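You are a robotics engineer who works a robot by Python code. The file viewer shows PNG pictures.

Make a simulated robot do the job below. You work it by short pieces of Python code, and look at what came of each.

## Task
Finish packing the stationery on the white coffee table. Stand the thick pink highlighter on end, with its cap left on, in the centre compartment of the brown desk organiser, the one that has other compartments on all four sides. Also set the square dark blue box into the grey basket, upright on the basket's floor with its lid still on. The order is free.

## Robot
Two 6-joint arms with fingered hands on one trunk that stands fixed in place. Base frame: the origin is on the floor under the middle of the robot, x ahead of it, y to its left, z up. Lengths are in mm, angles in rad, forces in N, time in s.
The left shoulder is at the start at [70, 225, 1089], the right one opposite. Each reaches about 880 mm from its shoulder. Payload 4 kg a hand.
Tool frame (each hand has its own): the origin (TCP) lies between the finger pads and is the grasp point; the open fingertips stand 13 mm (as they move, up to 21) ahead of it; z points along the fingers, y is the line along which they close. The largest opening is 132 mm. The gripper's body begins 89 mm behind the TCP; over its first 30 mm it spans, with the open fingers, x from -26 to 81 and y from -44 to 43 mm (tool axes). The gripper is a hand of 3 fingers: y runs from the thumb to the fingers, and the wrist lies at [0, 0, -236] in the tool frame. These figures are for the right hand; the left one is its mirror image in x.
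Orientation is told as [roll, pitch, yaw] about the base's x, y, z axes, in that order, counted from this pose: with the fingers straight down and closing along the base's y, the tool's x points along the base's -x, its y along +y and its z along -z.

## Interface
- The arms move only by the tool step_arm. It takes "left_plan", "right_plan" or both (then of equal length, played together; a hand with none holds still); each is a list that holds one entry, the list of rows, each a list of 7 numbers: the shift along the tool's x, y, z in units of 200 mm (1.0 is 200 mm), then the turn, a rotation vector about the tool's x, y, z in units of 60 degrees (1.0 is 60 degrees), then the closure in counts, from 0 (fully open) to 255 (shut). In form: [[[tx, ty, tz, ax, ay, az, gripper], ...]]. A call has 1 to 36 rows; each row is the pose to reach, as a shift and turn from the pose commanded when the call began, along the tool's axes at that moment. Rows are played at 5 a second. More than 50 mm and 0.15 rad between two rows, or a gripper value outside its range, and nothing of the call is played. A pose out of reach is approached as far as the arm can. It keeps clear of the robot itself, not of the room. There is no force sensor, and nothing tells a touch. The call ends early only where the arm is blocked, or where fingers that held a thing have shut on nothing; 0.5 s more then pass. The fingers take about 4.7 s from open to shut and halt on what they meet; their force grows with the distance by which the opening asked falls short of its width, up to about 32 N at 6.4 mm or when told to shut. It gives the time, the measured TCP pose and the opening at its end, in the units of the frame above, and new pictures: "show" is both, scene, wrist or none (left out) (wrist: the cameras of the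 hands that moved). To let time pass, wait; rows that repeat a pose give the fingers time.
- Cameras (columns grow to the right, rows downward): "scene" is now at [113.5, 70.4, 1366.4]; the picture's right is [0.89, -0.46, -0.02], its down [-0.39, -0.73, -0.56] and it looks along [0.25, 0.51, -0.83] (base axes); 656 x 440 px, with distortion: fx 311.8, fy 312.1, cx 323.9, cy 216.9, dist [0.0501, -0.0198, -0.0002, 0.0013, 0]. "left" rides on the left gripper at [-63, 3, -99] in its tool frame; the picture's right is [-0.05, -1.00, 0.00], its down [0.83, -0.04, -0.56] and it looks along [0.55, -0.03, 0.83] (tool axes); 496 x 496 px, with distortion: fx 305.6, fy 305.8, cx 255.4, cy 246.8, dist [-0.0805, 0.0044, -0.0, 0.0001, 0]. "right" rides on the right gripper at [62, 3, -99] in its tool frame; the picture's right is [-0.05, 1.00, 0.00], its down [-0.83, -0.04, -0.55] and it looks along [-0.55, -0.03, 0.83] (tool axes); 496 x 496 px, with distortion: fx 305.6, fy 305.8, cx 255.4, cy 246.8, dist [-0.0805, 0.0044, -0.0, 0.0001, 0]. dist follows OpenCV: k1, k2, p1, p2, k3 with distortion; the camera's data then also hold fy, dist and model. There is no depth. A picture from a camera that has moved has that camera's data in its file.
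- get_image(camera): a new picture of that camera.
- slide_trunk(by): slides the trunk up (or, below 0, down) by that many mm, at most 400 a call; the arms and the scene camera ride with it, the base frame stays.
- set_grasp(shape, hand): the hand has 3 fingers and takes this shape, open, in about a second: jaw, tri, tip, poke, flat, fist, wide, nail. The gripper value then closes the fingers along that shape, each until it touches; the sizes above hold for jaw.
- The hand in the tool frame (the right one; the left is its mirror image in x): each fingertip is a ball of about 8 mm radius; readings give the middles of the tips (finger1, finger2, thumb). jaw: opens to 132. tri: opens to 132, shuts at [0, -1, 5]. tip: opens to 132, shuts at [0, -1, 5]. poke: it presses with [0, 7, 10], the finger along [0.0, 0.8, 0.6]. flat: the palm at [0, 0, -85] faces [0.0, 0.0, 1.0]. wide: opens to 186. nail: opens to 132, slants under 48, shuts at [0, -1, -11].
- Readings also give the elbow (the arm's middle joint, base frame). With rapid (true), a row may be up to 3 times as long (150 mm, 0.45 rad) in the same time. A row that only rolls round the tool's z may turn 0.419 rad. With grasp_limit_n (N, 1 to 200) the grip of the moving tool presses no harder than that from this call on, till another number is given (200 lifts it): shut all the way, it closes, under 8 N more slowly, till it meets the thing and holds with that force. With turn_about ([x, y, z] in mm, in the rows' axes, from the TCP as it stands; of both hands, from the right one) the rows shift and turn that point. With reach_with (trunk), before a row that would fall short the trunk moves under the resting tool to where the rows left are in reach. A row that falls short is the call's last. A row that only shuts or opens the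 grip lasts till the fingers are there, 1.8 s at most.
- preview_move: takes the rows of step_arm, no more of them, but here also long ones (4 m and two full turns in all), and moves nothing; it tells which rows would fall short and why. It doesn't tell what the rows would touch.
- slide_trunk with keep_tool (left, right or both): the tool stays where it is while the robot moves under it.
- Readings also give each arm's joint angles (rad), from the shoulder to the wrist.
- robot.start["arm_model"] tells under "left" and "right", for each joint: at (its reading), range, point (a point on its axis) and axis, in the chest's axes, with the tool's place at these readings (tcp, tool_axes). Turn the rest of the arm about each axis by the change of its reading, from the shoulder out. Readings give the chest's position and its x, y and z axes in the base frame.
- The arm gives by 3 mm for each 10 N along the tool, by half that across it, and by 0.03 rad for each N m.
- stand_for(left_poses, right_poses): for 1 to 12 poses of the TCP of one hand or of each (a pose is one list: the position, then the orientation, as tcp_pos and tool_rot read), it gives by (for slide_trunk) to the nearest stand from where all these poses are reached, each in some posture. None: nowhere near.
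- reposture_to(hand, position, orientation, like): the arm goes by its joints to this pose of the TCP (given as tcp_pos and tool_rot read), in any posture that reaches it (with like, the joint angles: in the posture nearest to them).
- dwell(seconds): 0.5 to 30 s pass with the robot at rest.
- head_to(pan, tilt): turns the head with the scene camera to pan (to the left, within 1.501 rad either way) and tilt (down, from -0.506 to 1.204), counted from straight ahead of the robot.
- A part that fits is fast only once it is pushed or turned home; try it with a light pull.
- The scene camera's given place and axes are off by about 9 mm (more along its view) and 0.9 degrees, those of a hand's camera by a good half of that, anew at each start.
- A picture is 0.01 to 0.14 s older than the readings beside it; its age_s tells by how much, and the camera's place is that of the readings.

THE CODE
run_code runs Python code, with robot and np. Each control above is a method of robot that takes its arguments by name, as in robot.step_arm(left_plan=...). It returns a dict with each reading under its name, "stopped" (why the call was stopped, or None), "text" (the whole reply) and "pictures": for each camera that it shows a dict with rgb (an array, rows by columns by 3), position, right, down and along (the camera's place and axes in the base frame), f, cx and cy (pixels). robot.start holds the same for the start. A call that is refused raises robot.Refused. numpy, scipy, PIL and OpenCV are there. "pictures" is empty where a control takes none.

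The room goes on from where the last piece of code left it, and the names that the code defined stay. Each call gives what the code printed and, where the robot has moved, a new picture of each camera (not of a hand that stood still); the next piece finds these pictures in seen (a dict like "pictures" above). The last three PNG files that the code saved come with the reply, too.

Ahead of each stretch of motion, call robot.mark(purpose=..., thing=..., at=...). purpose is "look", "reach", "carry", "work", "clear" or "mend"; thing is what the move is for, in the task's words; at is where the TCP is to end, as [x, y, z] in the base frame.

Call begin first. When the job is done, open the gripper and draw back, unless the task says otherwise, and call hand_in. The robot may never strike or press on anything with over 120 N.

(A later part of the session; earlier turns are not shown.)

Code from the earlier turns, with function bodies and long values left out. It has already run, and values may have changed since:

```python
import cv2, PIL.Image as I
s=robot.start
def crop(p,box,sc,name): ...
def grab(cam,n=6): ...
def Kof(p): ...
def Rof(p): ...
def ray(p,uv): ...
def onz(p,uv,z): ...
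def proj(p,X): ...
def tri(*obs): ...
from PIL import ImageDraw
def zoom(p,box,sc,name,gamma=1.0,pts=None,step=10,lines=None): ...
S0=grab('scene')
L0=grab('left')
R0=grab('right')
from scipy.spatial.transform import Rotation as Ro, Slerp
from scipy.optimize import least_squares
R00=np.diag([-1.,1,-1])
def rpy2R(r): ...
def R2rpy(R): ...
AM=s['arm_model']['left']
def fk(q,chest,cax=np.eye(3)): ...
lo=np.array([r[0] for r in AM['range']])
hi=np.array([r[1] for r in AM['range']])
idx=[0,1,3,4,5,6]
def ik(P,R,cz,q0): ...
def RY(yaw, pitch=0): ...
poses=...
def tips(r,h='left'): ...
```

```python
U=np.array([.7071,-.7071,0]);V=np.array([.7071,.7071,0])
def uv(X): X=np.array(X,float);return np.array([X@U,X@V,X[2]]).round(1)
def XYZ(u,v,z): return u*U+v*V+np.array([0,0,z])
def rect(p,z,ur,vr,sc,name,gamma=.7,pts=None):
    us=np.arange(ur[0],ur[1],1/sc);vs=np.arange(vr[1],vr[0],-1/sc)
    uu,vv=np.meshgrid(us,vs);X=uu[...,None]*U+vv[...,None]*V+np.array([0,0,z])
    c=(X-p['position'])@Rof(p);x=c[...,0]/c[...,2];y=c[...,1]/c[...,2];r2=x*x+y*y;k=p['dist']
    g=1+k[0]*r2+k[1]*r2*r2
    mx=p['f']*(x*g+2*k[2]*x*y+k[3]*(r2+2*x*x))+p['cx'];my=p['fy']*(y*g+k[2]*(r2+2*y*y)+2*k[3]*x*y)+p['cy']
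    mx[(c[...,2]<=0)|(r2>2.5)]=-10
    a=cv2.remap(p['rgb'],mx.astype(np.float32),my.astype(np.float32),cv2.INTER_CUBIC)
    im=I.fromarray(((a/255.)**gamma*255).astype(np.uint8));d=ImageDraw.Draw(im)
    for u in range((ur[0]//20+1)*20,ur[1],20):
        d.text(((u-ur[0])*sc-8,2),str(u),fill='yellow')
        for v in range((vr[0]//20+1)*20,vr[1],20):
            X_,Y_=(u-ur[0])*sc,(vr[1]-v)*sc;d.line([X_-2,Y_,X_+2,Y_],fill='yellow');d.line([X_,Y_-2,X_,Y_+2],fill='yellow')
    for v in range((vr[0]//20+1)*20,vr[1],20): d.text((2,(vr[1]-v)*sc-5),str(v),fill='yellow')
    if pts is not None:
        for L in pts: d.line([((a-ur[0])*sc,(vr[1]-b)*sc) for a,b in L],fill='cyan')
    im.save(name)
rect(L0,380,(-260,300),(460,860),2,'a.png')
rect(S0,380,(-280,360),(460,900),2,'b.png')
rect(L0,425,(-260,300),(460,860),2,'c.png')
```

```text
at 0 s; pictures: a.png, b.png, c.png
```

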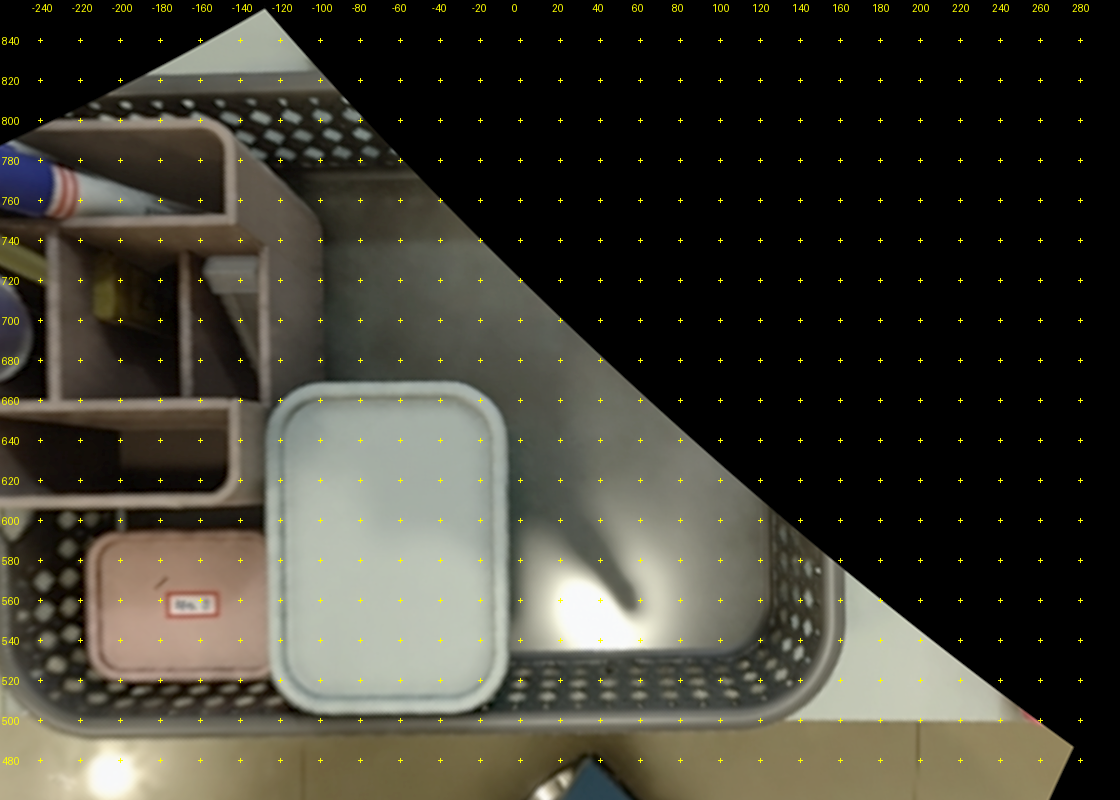

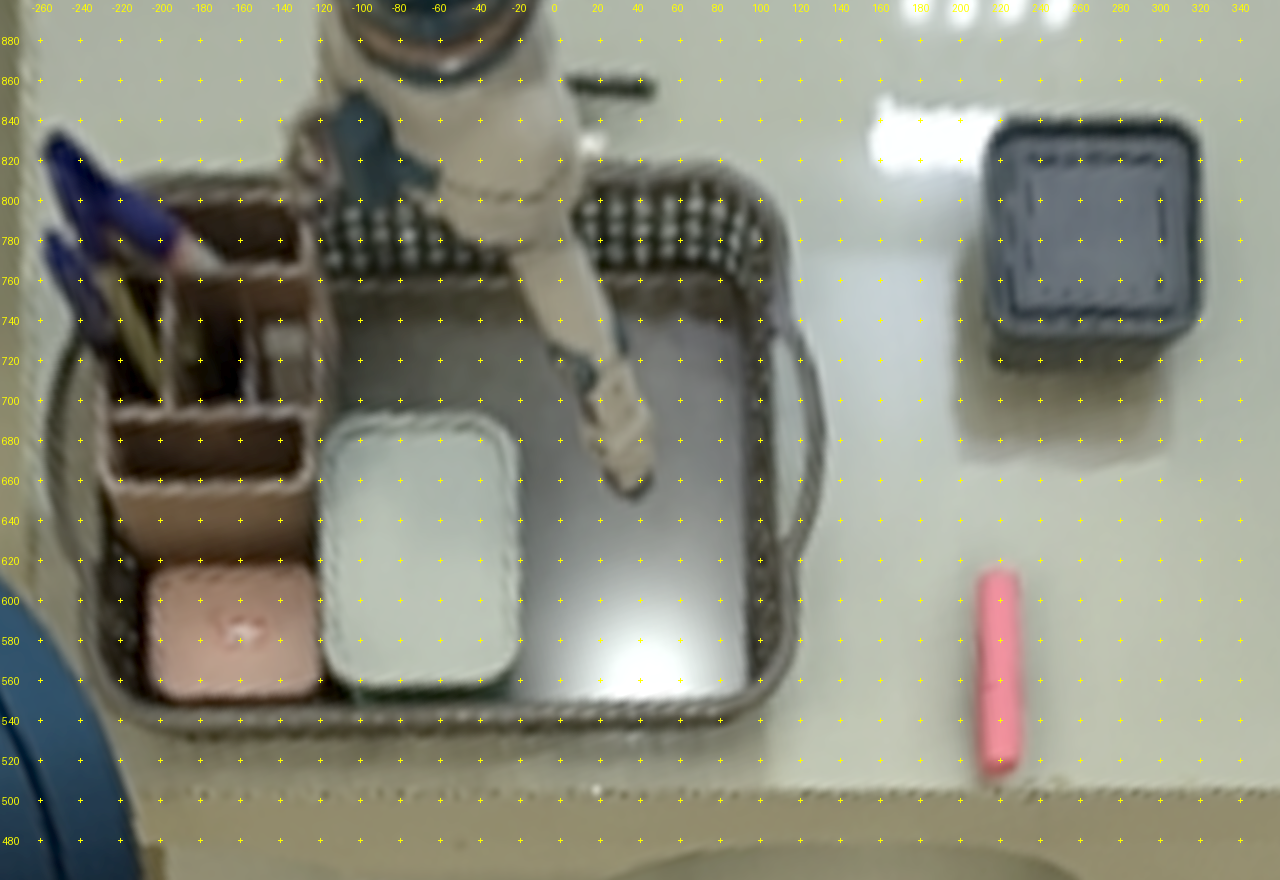

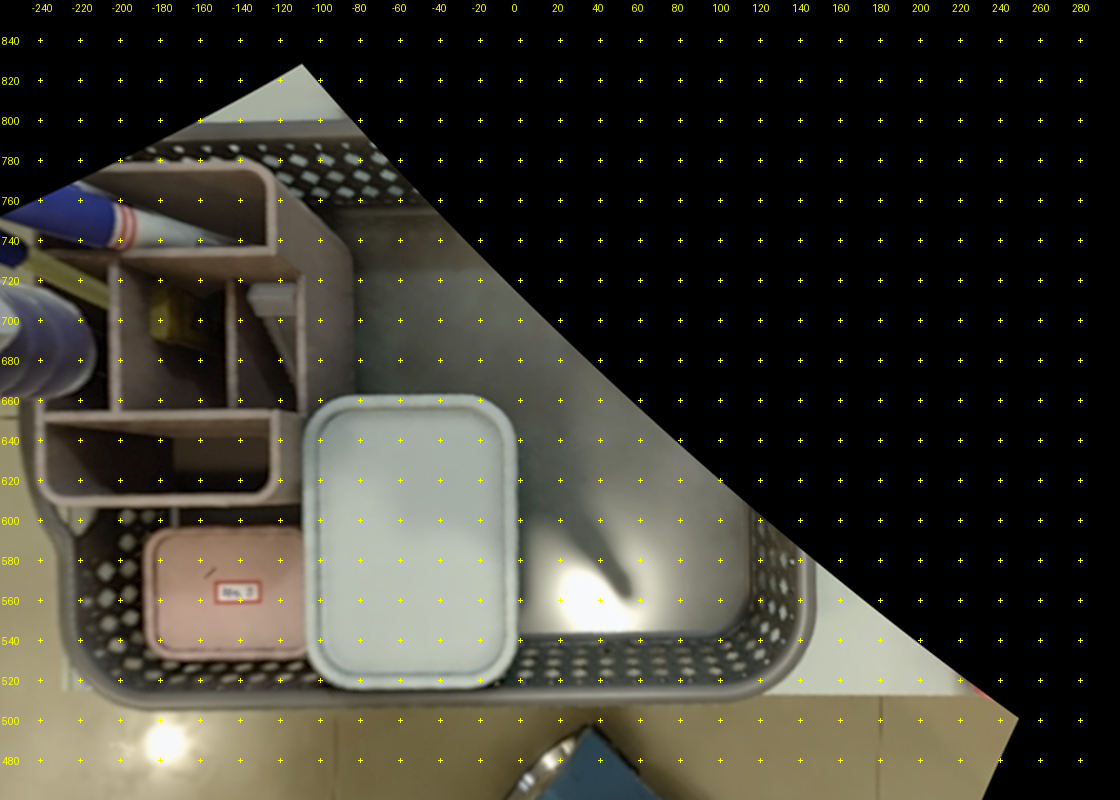

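```python
import warnings; warnings.filterwarnings('ignore')
cur={'P':np.array(s['left_tcp_pos']),'R':rpy2R(s['left_tool_rot']),'g':0}
def row(P,R,g):
    return [float(x) for x in np.r_[cur['R'].T@(np.array(P)-cur['P'])/200,Ro.from_matrix(cur['R'].T@R).as_rotvec()/np.radians(60),g]]
for n,P,R in [('hover',XYZ(240,690,660),RY(-45,15)),('b15',XYZ(270,745,445),RY(-45,15)),('b25',XYZ(270,745,445),RY(-45,25)),('B15',XYZ(270,745,445),RY(45,15)),('B25',XYZ(270,745,445),RY(45,25)),('hl',XYZ(240,590,435),RY(45,0))]:
    print(n,robot.preview_move(left_plan=[[row(P,R,0)]])['text'])
    print('   ',robot.stand_for(left_poses=[list(map(float,P))+list(map(float,R2rpy(R)))])['text'], ik(P-[10,0,-13],R,720,[1.7,.3,0,1,0,-1,0])[:2])
```

```text
hover left hand would fall short: row 1 (row 1: joint 4 at its end (1 is at the shoulder); short by 137.0 mm and 0.419 rad; another posture of the arm reaches the last pose; with reach_with the robot looks for a place from which the rows are in reach)
left fingertips at the last pose, as now bent (base frame): [[718.0, 363.0, 661.0], [701.0, 379.0, 654.0], [604.0, 266.0, 658.0]]
    by: -200.0 (array([ 2.447,  0.276,  0.   ,  1.075,  0.006, -1.205,  0.589]), np.float64(6.417858370865341e-13))
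b15 left hand would fall short: row 1 (row 1: joint 4 at its end (1 is at the shoulder); short by 280.0 mm and 0.559 rad; the last pose is in reach with the trunk moved by -250.0 mm; with reach_with the robot looks for a place from which the rows are in reach)
left fingertips at the last pose, as now bent (base frame): [[779.0, 381.0, 446.0], [763.0, 397.0, 440.0], [665.0, 284.0, 443.0]]
    by: None (array([ 1.911,  0.273,  0.   ,  0.775,  0.162, -0.998,  0.442]), np.float64(3.148493663119027e-13))
b25 left hand would fall short: row 1 (row 1: joint 4 at its end (1 is at the shoulder); short by 289.0 mm and 0.646 rad; the last pose is in reach with the trunk moved by -250.0 mm; with reach_with the robot looks for a place from which the rows are in reach)
left fingertips at the last pose, as now bent (base frame): [[779.0, 381.0, 448.0], [764.0, 396.0, 438.0], [666.0, 283.0, 443.0]]
    by: -400.0 (array([ 1.978,  0.347,  0.   ,  0.942,  0.343, -0.847,  0.245]), np.float64(4.568427689236206e-13))
B15 left hand would fall short: row 1 (row 1: joint 4 at its end (1 is at the shoulder); short by 191.0 mm and 0.384 rad; the last pose is in reach with the trunk moved by -200.0 mm; with reach_with the robot looks for a place from which the rows are in reach)
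left fingertips at the last pose, as now bent (base frame): [[674.0, 399.0, 445.0], [658.0, 383.0, 439.0], [772.0, 285.0, 444.0]]
    by: -400.0 (array([ 1.976,  0.126,  0.   ,  0.926, -0.279, -0.857,  2.399]), np.float64(3.146844658025877e-13))
B25 left hand would fall short: row 1 (row 1: joint 4 at its end (1 is at the shoulder); short by 82.0 mm and 0.192 rad; the last pose is in reach with the trunk moved by -150.0 mm; with reach_with the robot looks for a place from which the rows are in reach)
left fingertips at the last pose, as now bent (base frame): [[674.0, 399.0, 448.0], [659.0, 384.0, 438.0], [772.0, 286.0, 444.0]]
    by: -400.0 (array([ 2.054,  0.083,  0.   ,  1.143, -0.547, -0.64 ,  2.676]), np.float64(4.709353059084518e-13))
hl left hand would fall short: row 1 (row 1: joint 4 at its end (1 is at the shoulder); short by 186.0 mm and 0.419 rad; the last pose is in reach with the trunk moved by -150.0 mm; with reach_with the robot looks for a place from which the rows are in reach)
left fingertips at the last pose, as now bent (base frame): [[543.0, 310.0, 431.0], [526.0, 293.0, 431.0], [640.0, 196.0, 433.0]]
    by: -400.0 (array([ 2.245,  0.059,  0.   ,  1.502, -0.055, -0.743,  2.35 ]), np.float64(4.0101455635740093e-13))
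at 0 s; pictures: scene
```

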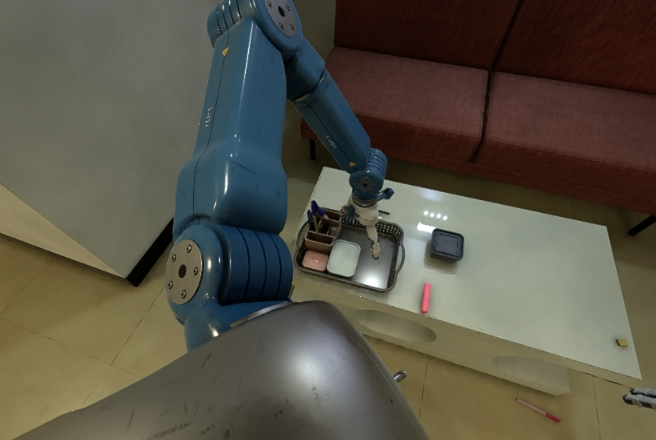

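```python
last=s
def model_fix(r):
    p,R,_=fk(r['left_joint angles'],np.array(r['chest position']),r['chest axes'])
    return np.array(r['left_tcp_pos'])-p, Ro.from_matrix(rpy2R(r['left_tool_rot'])@R.T).as_rotvec()
def upd(r,cmdP=None,cmdR=None):
    global last; last=r
    cur['P']=np.array(r['left_tcp_pos']) if cmdP is None else np.array(cmdP,float)
    cur['R']=rpy2R(r['left_tool_rot']) if cmdR is None else cmdR
    print('stopped',r['stopped'],'t',r['time'],'tcp',r['left_tcp_pos'],'uv',uv(r['left_tcp_pos']),'rot',r['left_tool_rot'],'w',r['left_gripper_width'],'q',r['left_joint angles'],'chest',r['chest position'])
P=XYZ(240,690,660);R=RY(-45,15)
q,e,_=ik(P-[10,0,-13],R,1089,[1.7,.3,0,1,0,-.6,0.4]);print(q,e)
q0=np.array(s['left_joint angles'])
path=[fk(q0+(q-q0)*t,np.array(s['chest position']),s['chest axes'])[0] for t in np.linspace(0,1,8)]
print(np.array([uv(p) for p in path]))
if min(p[2] for p in path)>620 and e<1:
    robot.mark(purpose='reach',thing='square dark blue box',at=XYZ(270,745,445).tolist())
    r=robot.reposture_to(hand='left',position=P.tolist(),orientation=R2rpy(R).tolist(),like=q.tolist());upd(r);print(r['text']);print(model_fix(r))
    L1=grab('left');S1=grab('scene');r1=r
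```

```text
[ 1.773  0.273  0.     1.058  0.31  -0.6    0.267] 3.1639299164604096e-13
[[-16.  558.9 684.9]
 [  5.8 636.8 685.9]
 [ 40.7 695.  694.2]
 [ 85.2 729.6 702.3]
 [132.8 740.9 704.9]
 [176.3 732.6 699.8]
 [210.4 710.9 688.1]
 [232.9 682.9 673.2]]
stopped None t 2.8 tcp [658.9, 318.4, 660.1] uv [240.8 691.  660.1] rot [-0.002, -0.263, -0.786] w 131.8 q [1.792, 0.281, 0.0, 1.1, 0.332, -0.564, 0.234] chest [20.2, 0.2, 1089.2]
time: 2.8
left_tcp_pos: [658.9, 318.4, 660.1]
left_tool_rot: [-0.002, -0.263, -0.786]
left_gripper_width: 131.8
left_shape: jaw
left_fingertips: [[-11.9, 73.7, 5.1], [11.8, 73.7, 4.4], [-0.6, -74.4, 4.1]]
left_joint angles: [1.792, 0.281, 0.0, 1.1, 0.332, -0.564, 0.234]
left_elbow: [378.8, 315.0, 1126.7]
right_tcp_pos: [659.0, -223.8, 680.0]
right_tool_rot: [0.001, 0.003, -0.001]
right_gripper_width: 132.0
right_shape: jaw
right_fingertips: [[11.7, 74.3, 5.3], [-11.6, 73.9, 5.7], [0.8, -75.3, 4.2]]
right_joint angles: [1.777, 0.0, 0.0, 0.963, 0.0, -0.798, -1.571]
right_elbow: [391.3, -225.6, 1125.6]
trunk travel left (down, up): [-622.0, 218.0]
chest position: [20.2, 0.2, 1089.2]
chest axes: [[0.9998, 0.0001, -0.0193], [-0.0001, 1.0, 0.0], [0.0193, 0.0, 0.9998]]
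head pan, tilt: [1.089, 0.962]
(array([ 14.412,   0.308, -14.085]), array([ 0.001,  0.018, -0.001]))
at 3 s; pictures: scene, left
```

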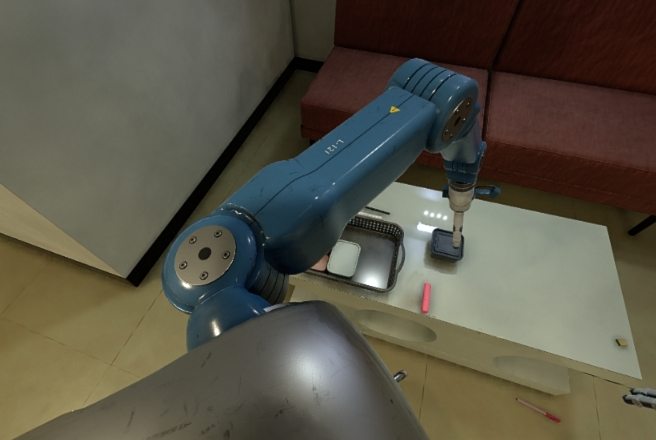

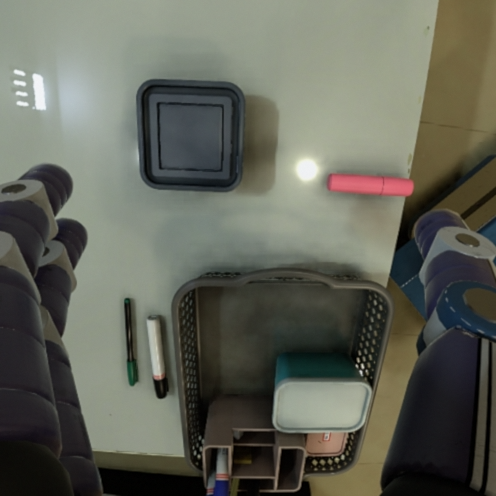

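```python
zoom(L1,(190,340,390,496),6,'a.png',0.6)
zoom(L1,(125,65,285,205),7,'b.png',0.6)
zoom(L1,(315,155,430,215),10,'c.png',1.0)
```

```text
at 3 s; pictures: a.png, b.png, c.png
```

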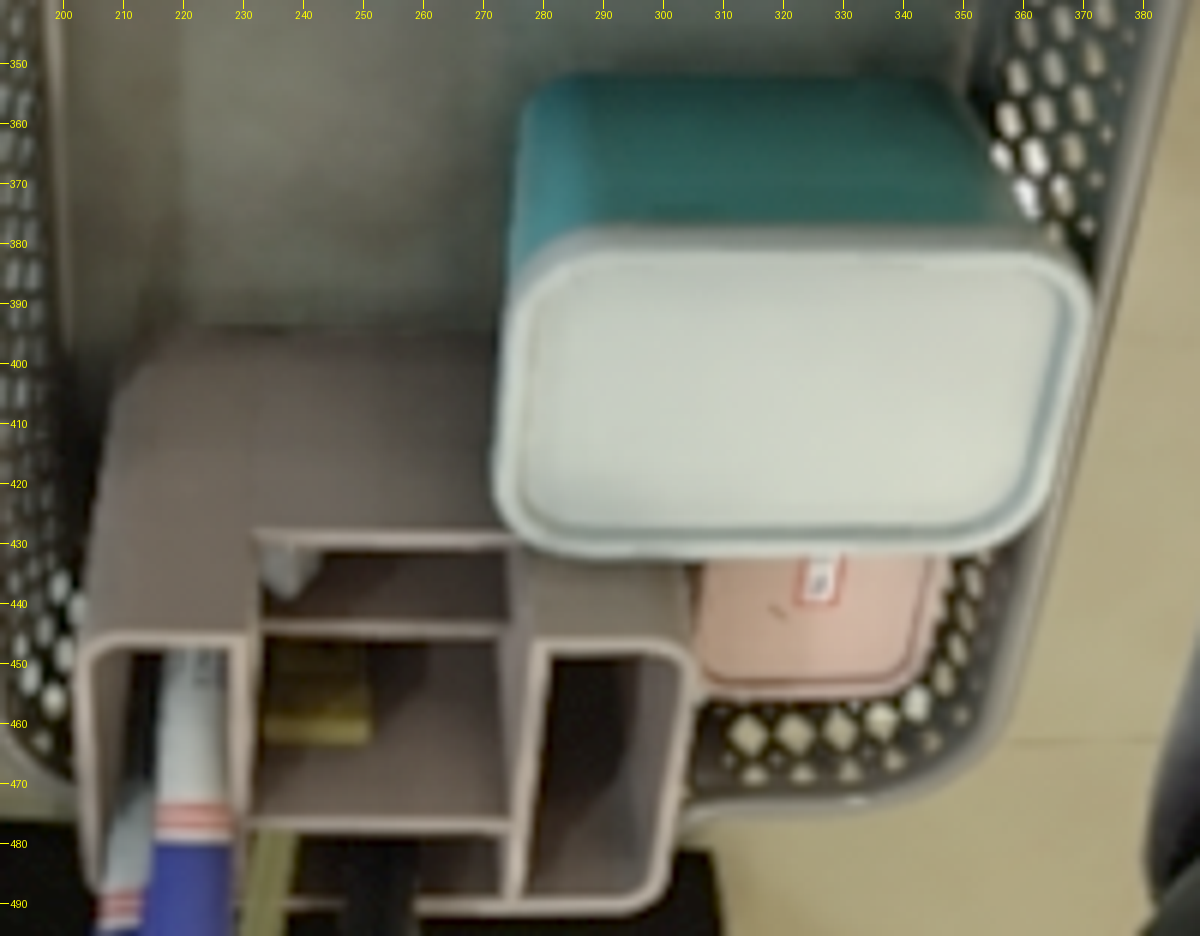

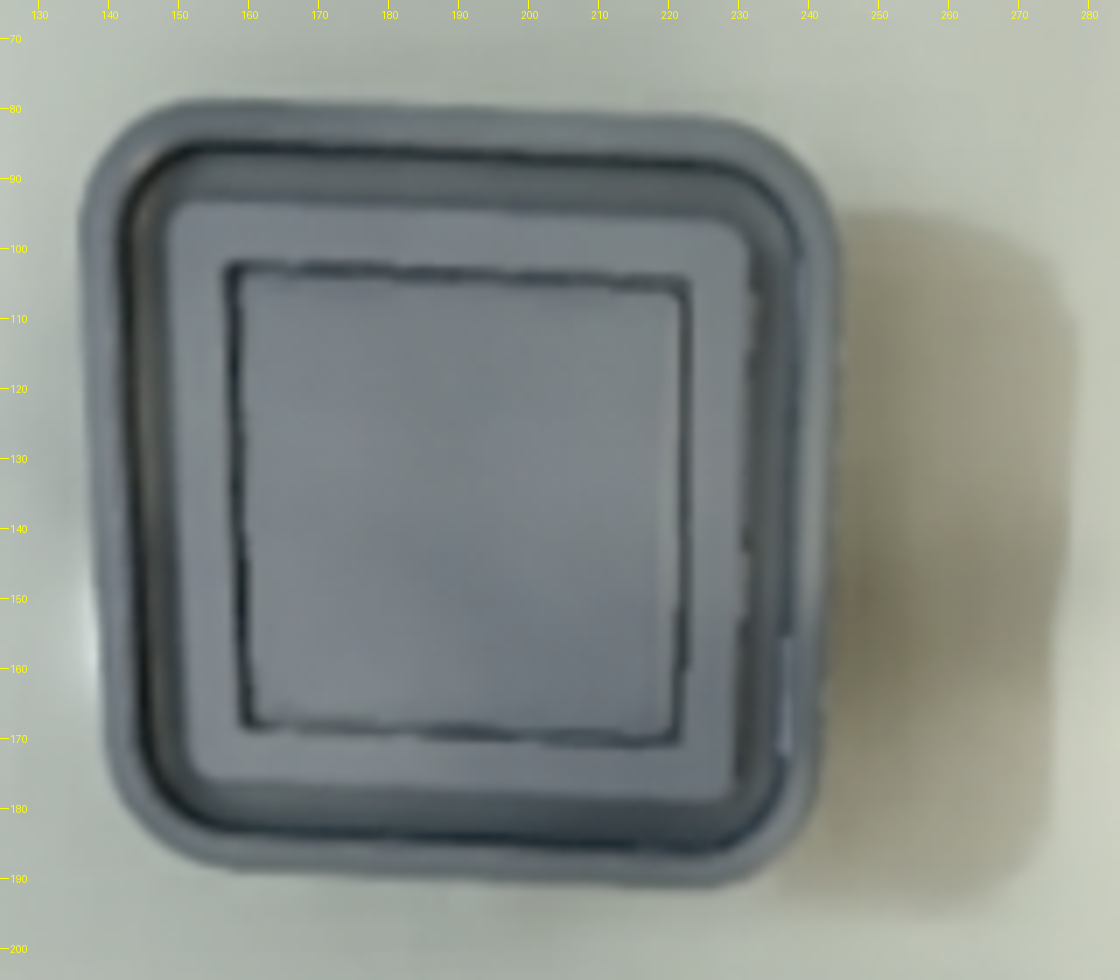

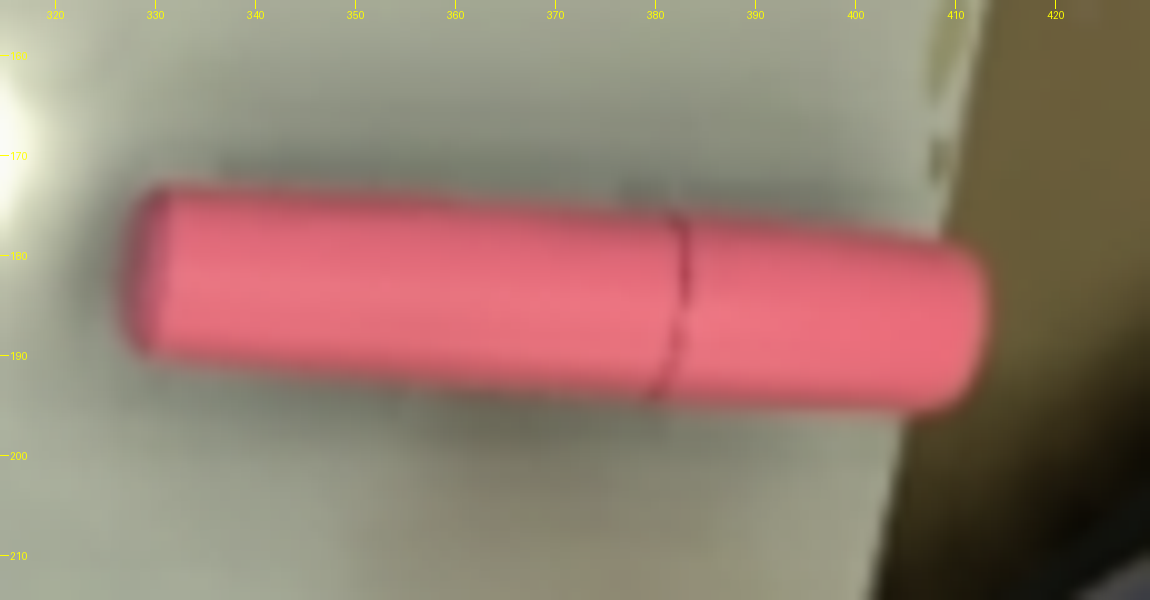

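```python
OBS={
'nearR':{'L0':(127.5,134.3),'L1':(279.7,447.2),'S0':(334,237.3)},
'nearM':{'L0':(91,180.8),'L1':(276.2,477.5),'S0':(316,232.2)},
'nearL':{'L0':(77,200.7),'L1':(274.7,490.6),'S0':(308,230.5)},
'farR':{'L0':(66.3,80.5),'L1':(229,446.3),'S0':(339,221)},
'lowfarR':{'L0':(83.5,78.7),'L1':(232,428.8)},
'lowfarM':{'L0':(68,105),'L1':(232.5,444)},
'farM':{'L0':(37,137),'L1':(231.5,476.7)},
'scratch':{'L0':(163.8,200.2),'L1':(319.3,441.3)},
'labelA':{'L0':(168.3,201.6),'L1':(322.3,439.8)},
'labelB':{'L0':(174.4,206.8),'L1':(328.7,439.8)},
}
PIC={'L0':L0,'L1':L1,'S0':S0}
for n,o in OBS.items():
    X,e=tri(*[(PIC[k],v) for k,v in o.items() if k[0]=='L']);print(n,uv(X),e)
rect(L1,420,(-220,360),(480,900),2,'a.png')
rect(L0,420,(-220,360),(480,900),2,'b.png')
print(uv(L0['position']),uv(L1['position']))
```

```text
nearR [-88.2 642.5 497.6] [3.2, 3.2]
nearM [-151.9  641.6  496.3] [3.0, 3.0]
nearL [-182.1  640.8  495.8] [2.5, 2.5]
farR [-90.7 707.1 496.2] [2.9, 2.9]
lowfarR [-89.2 704.8 470.7] [3.1, 3.1]
lowfarM [-120.3  703.4  469.8] [2.9, 2.9]
farM [-153.7  702.6  495.1] [2.6, 2.6]
scratch [-142.8  573.1  445.2] [3.4, 3.4]
labelA [-141.1  568.3  443.9] [3.2, 3.2]
labelB [-140.6  558.7  444.2] [3.4, 3.4]
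[ 35.6 612.8 775.8] [275.1 694.  772.8]
at 3 s; pictures: a.png, b.png
```

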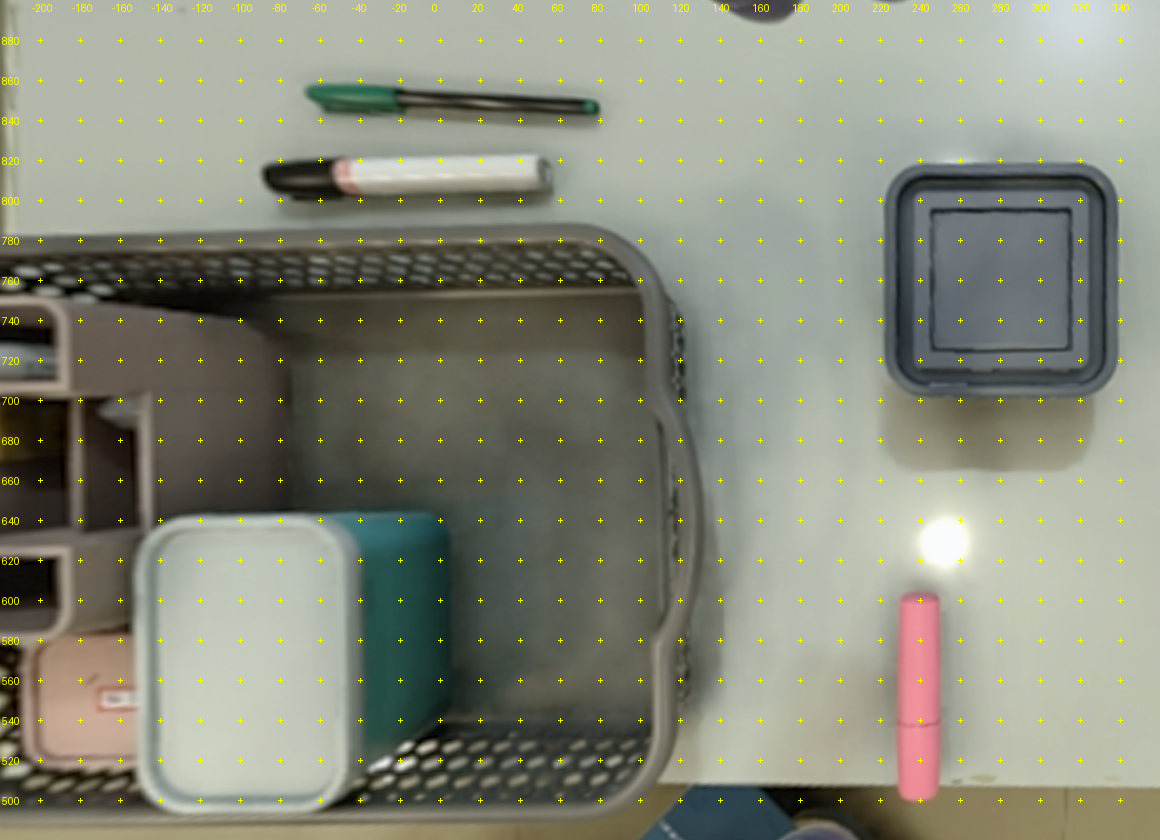

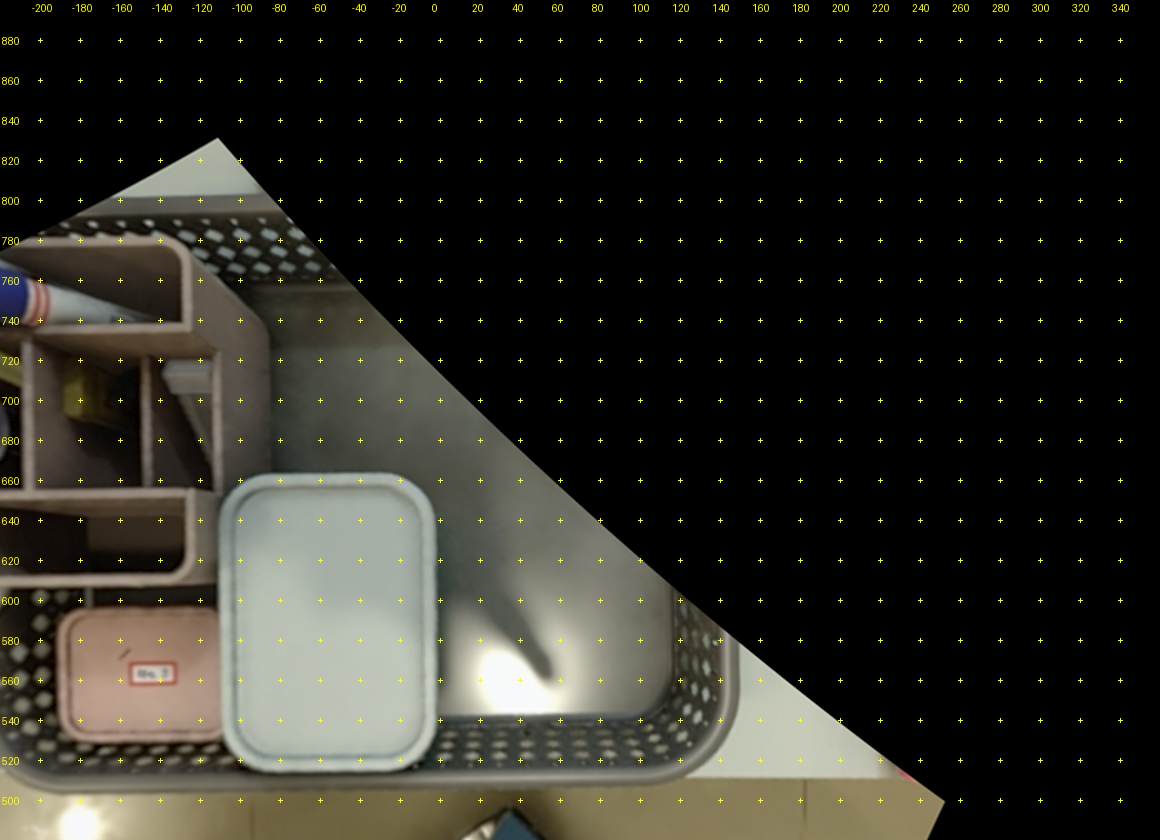

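```python
robot.mark(purpose='reach',thing='square dark blue box',at=XYZ(280,752,432).tolist())
r=robot.slide_trunk(by=-330,keep_tool='left');upd(r);print(r['text']);print(model_fix(r))
L2=grab('left');S2=grab('scene');r2=r
```

```text
stopped None t 8.2 tcp [656.5, 317.9, 661.8] uv [239.4 689.  661.8] rot [-0.002, -0.263, -0.786] w 131.8 q [2.445, 0.297, 0.0, 1.19, 0.0, -1.07, 0.571] chest [14.8, 0.6, 757.7]
time: 8.2
left_tcp_pos: [656.5, 317.9, 661.8]
left_tool_rot: [-0.002, -0.263, -0.786]
left_gripper_width: 131.8
left_shape: jaw
left_fingertips: [[-11.9, 73.7, 5.1], [11.8, 73.7, 4.4], [-0.6, -74.4, 4.1]]
left_joint angles: [2.445, 0.297, 0.0, 1.19, 0.0, -1.07, 0.571]
left_elbow: [292.9, 319.7, 977.6]
right_tcp_pos: [658.7, -225.0, 351.6]
right_tool_rot: [0.001, 0.003, -0.001]
right_gripper_width: 132.0
right_shape: jaw
right_fingertips: [[11.7, 74.3, 5.3], [-11.6, 73.9, 5.7], [0.8, -75.3, 4.2]]
right_joint angles: [1.756, 0.0, 0.0, 0.916, 0.0, -0.826, -1.571]
right_elbow: [390.8, -225.4, 789.9]
trunk travel left (down, up): [-292.0, 548.0]
chest position: [14.8, 0.6, 757.7]
chest axes: [[0.9998, 0.0, -0.019], [0.0, 1.0, 0.0], [0.019, 0.0, 0.9998]]
head pan, tilt: [1.089, 0.962]
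(array([ 17.012,  -0.81 , -11.555]), array([ 0.001,  0.02 , -0.001]))
at 8 s; pictures: scene, right
```

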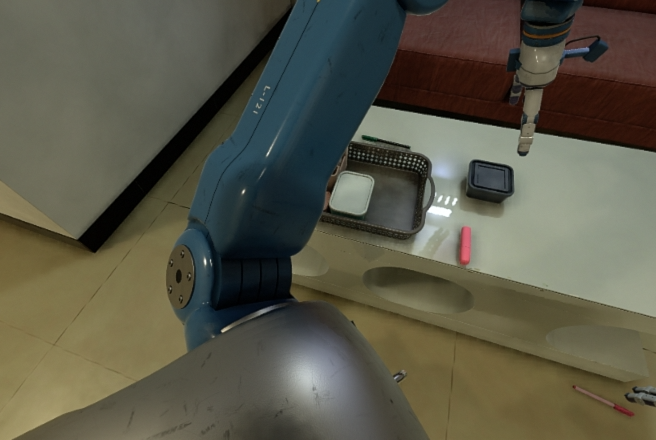

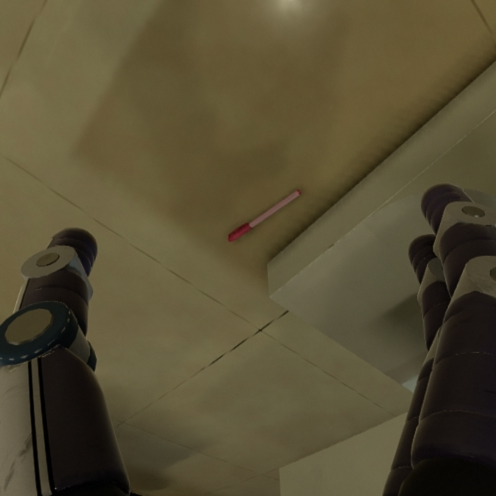

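```python
zoom(S2,(450,140,540,280),8,'a.png',0.6)
zoom(S2,(480,0,620,170),6,'b.png',0.6)
def plan(wps,step=30,astep=0.11,ease=True):
    # wps: list of (P,R,g[,step]); straight segments
    rows=[];P0,R0_,g0=cur['P'],cur['R'],cur['g']
    for w in wps:
        P,R,g=np.array(w[0],float),w[1],w[2];st=w[3] if len(w)>3 else step
        rv=Ro.from_matrix(R0_.T@R).as_rotvec()
        n=int(max(1,np.ceil(np.linalg.norm(P-P0)/st),np.ceil(np.linalg.norm(rv)/astep)))
        for i in range(1,n+1):
            t=i/n;rows.append(row(P0+(P-P0)*t,R0_@Ro.from_rotvec(rv*t).as_matrix(),g))
        P0,R0_,g0=P,R,g
    return rows
def go(wps,step=30,astep=0.11,**kw):
    rows=plan(wps,step,astep)
    r=robot.step_arm(left_plan=[rows],**kw);cur['g']=wps[-1][2]
    if r['stopped']: print(r['text']);upd(r)
    else: upd(r,wps[-1][0],wps[-1][1])
    return r
def pv(wps,step=30,astep=0.11):
    rows=plan(wps,step,astep);print(len(rows),robot.preview_move(left_plan=[rows])['text'])
for t in (15,18,20):
    pv([(XYZ(275,750,530),RY(-45,t),0),(XYZ(280,754,430),RY(-45,t),0)])
    for z in (560,530,430): print(t,z,ik(XYZ(280,754,z)-[15,0,-13],Ro.from_rotvec([0,-.019,0]).as_matrix()@RY(-45,t),758,[1.7,.3,0,1,0,-1,0])[:2])
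```

```text
9 left hand would fall short: row 9 (row 9: the arm is stretched; short by 7.0 mm and 0.0 rad; the last pose is in reach with the trunk moved by -50.0 mm; with reach_with the robot looks for a place from which the rows are in reach)
left fingertips at the last pose, as now bent (base frame): [[794.0, 379.0, 427.0], [777.0, 396.0, 421.0], [680.0, 282.0, 424.0]]
15 560 (array([ 2.014,  0.268,  0.   ,  0.728,  0.129, -1.122,  0.485]), np.float64(3.0907278733213687e-13))
15 530 (array([ 1.972,  0.269,  0.   ,  0.743,  0.144, -1.068,  0.467]), np.float64(5.273049839364859e-13))
15 430 (array([ 1.767,  0.263,  0.   ,  0.668,  0.222, -0.953,  0.406]), np.float64(1.9462429240682407e-13))
9 every row is in reach
left fingertips at the last pose, as now bent (base frame): [[794.0, 379.0, 427.0], [778.0, 395.0, 420.0], [680.0, 282.0, 424.0]]
18 560 (array([ 2.045,  0.289,  0.   ,  0.795,  0.168, -1.064,  0.444]), np.float64(5.839795218385958e-13))
18 530 (array([ 2.001,  0.291,  0.   ,  0.807,  0.188, -1.012,  0.421]), np.float64(2.733994417984922e-13))
18 430 (array([ 1.794,  0.283,  0.   ,  0.733,  0.279, -0.899,  0.344]), np.float64(1.6953262523445432e-13))
9 every row is in reach
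left fingertips at the last pose, as now bent (base frame): [[794.0, 379.0, 428.0], [778.0, 395.0, 420.0], [680.0, 282.0, 424.0]]
20 560 (array([ 2.063,  0.304,  0.   ,  0.835,  0.196, -1.028,  0.413]), np.float64(2.663275140049064e-13))
20 530 (array([ 2.017,  0.305,  0.   ,  0.844,  0.219, -0.978,  0.387]), np.float64(2.2906629017354486e-13))
20 430 (array([ 1.808,  0.297,  0.   ,  0.77 ,  0.321, -0.868,  0.299]), np.float64(2.386788855502358e-13))
at 8 s; pictures: scene, a.png, b.png
```

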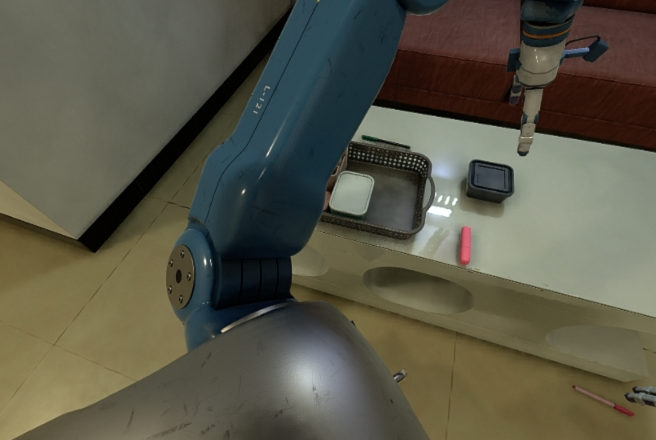

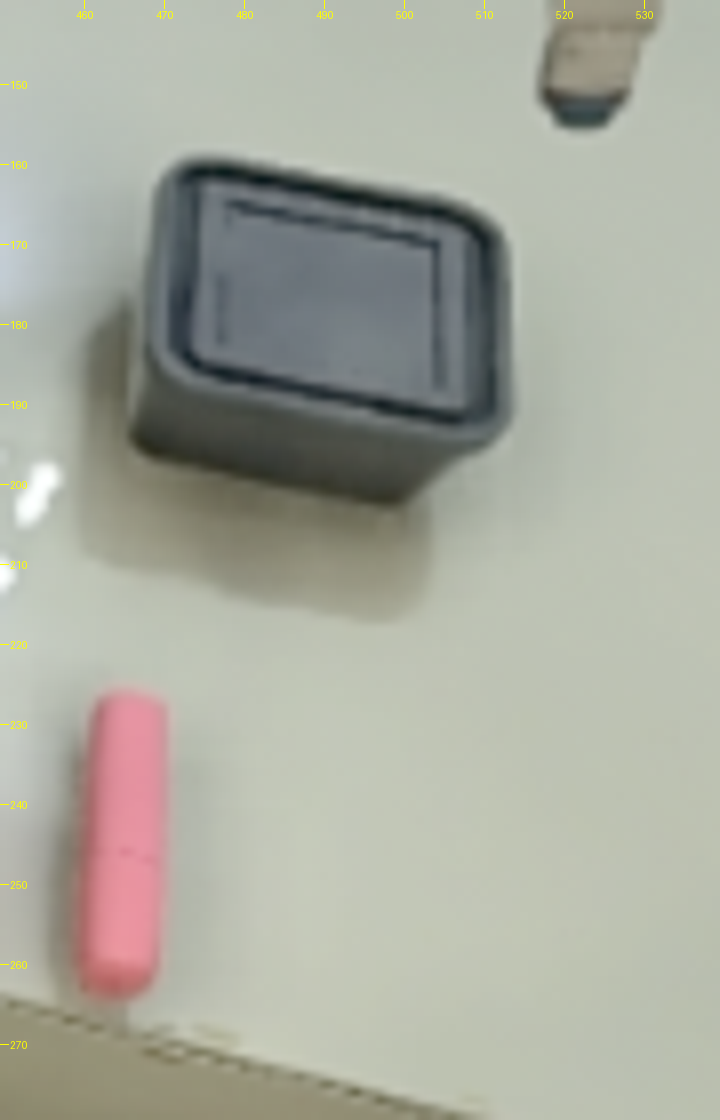

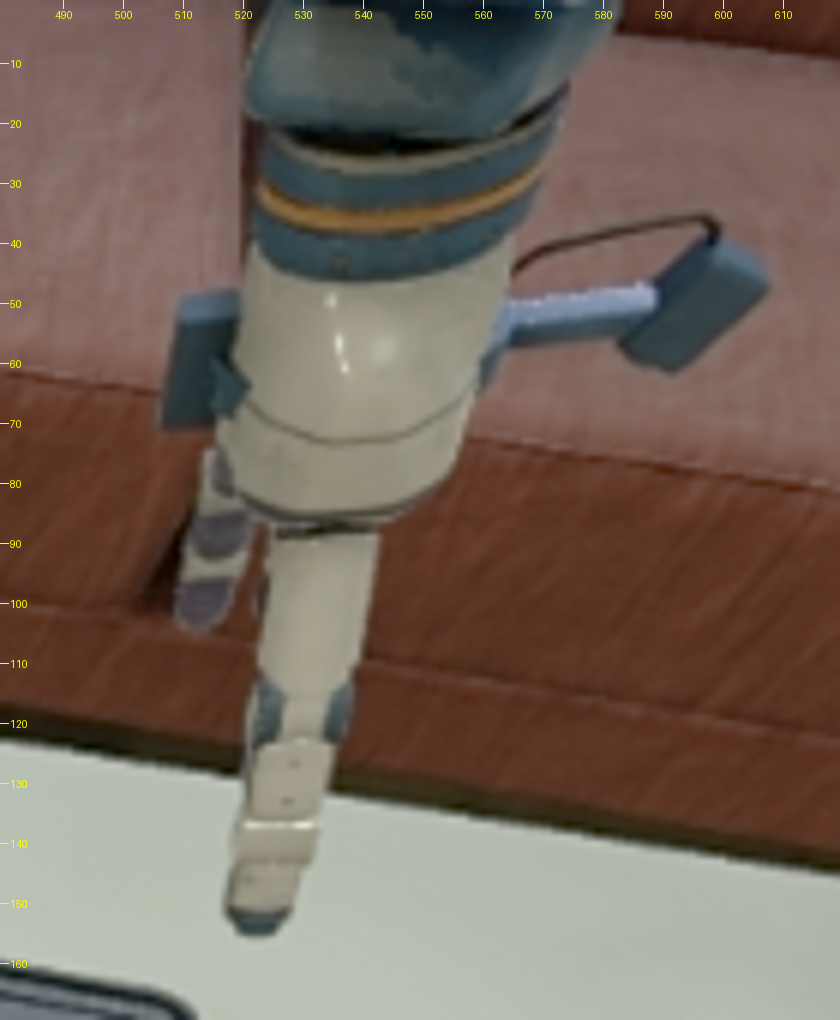

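```python
robot.mark(purpose='reach',thing='square dark blue box',at=XYZ(280,754,430).tolist())
r3=go([(XYZ(252,754,515),RY(-45,20),0)],step=28)
L3=grab('left');S3=grab('scene')
zoom(L3,(100,0,400,280),4,'a.png',0.6)
zoom(L3,(150,280,496,496),3,'b.png',0.6)
```

```text
stopped None t 9.9 tcp [712.4, 354.5, 513.3] uv [253.1 754.4 513.3] rot [-0.003, -0.344, -0.788] w 131.8 q [2.023, 0.353, 0.0, 0.899, 0.204, -0.942, 0.342] chest [14.9, 0.5, 757.7]
at 10 s; pictures: scene, left, a.png, b.png
```

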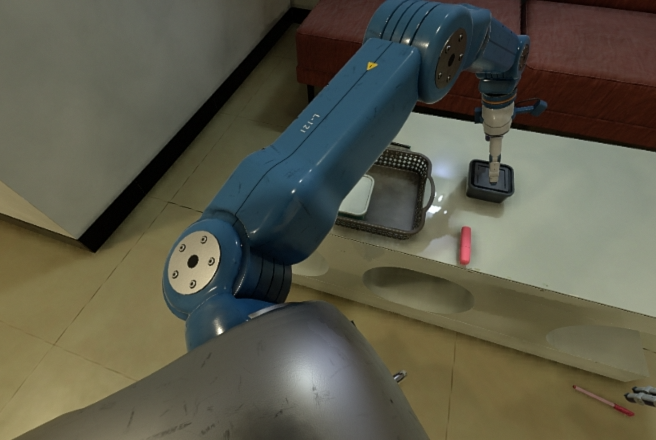

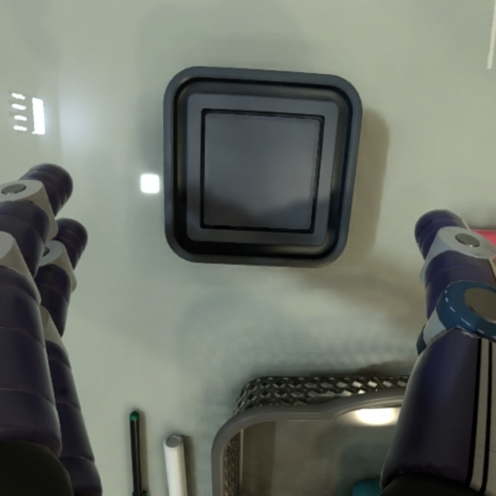

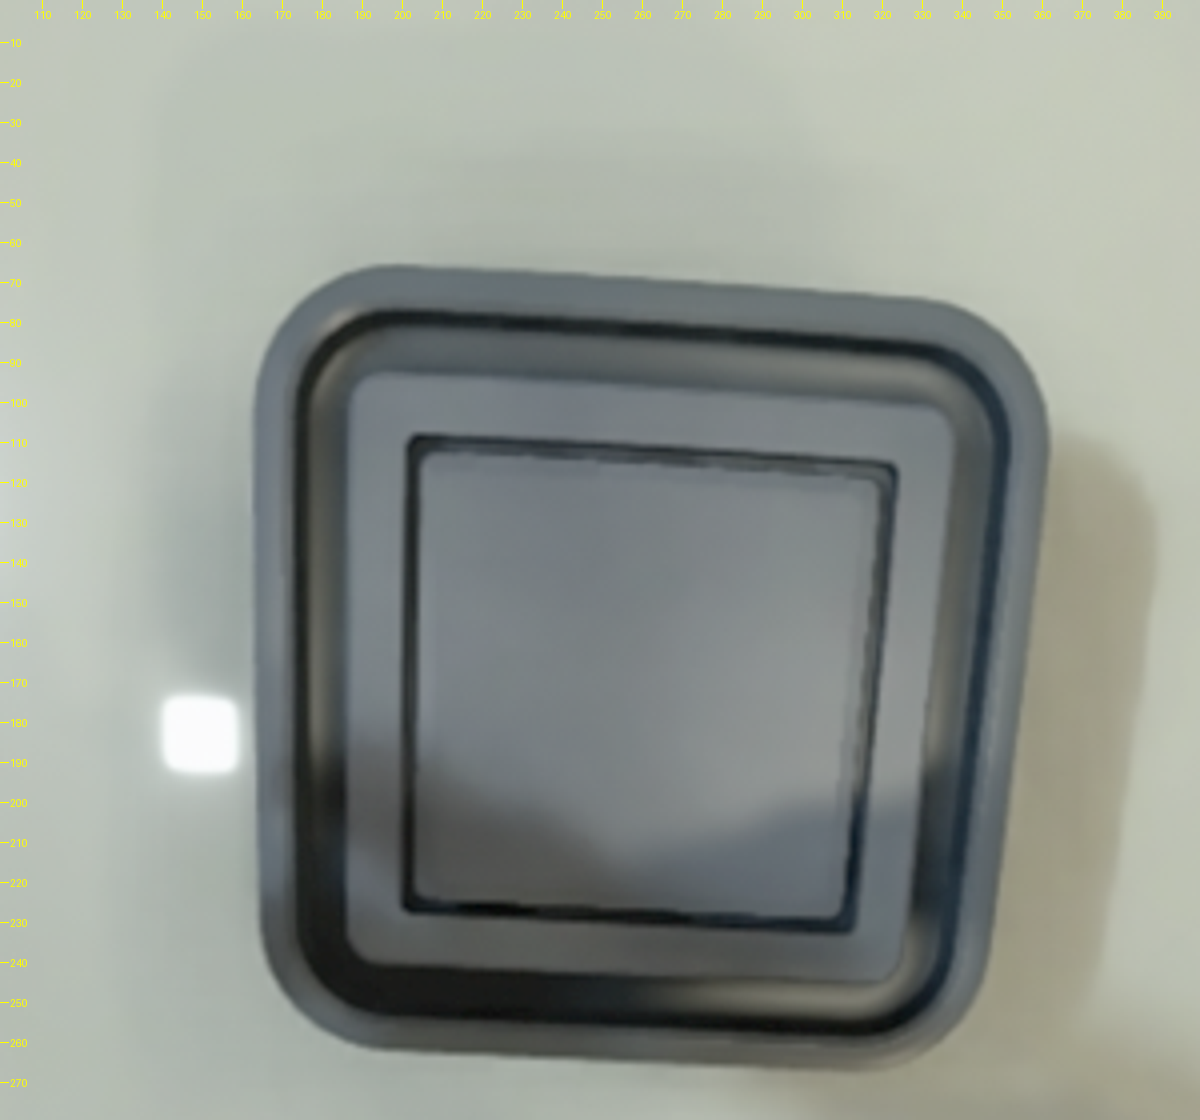

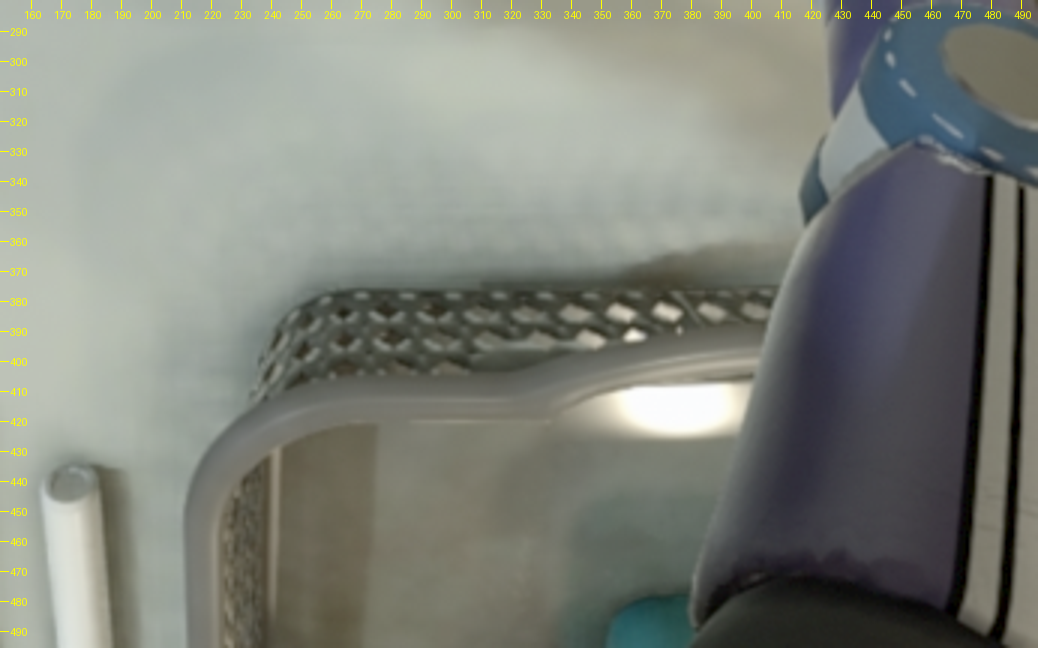

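```python
zoom(L1,(110,260,290,410),6,'a.png',0.6)
zoom(L3,(110,360,290,496),6,'b.png',0.6)
zoom(L3,(0,140,496,400),3,'c.png',0.5,pts=proj(L3,tips(r3)),step=20)
```

```text
at 10 s; pictures: a.png, b.png, c.png
```

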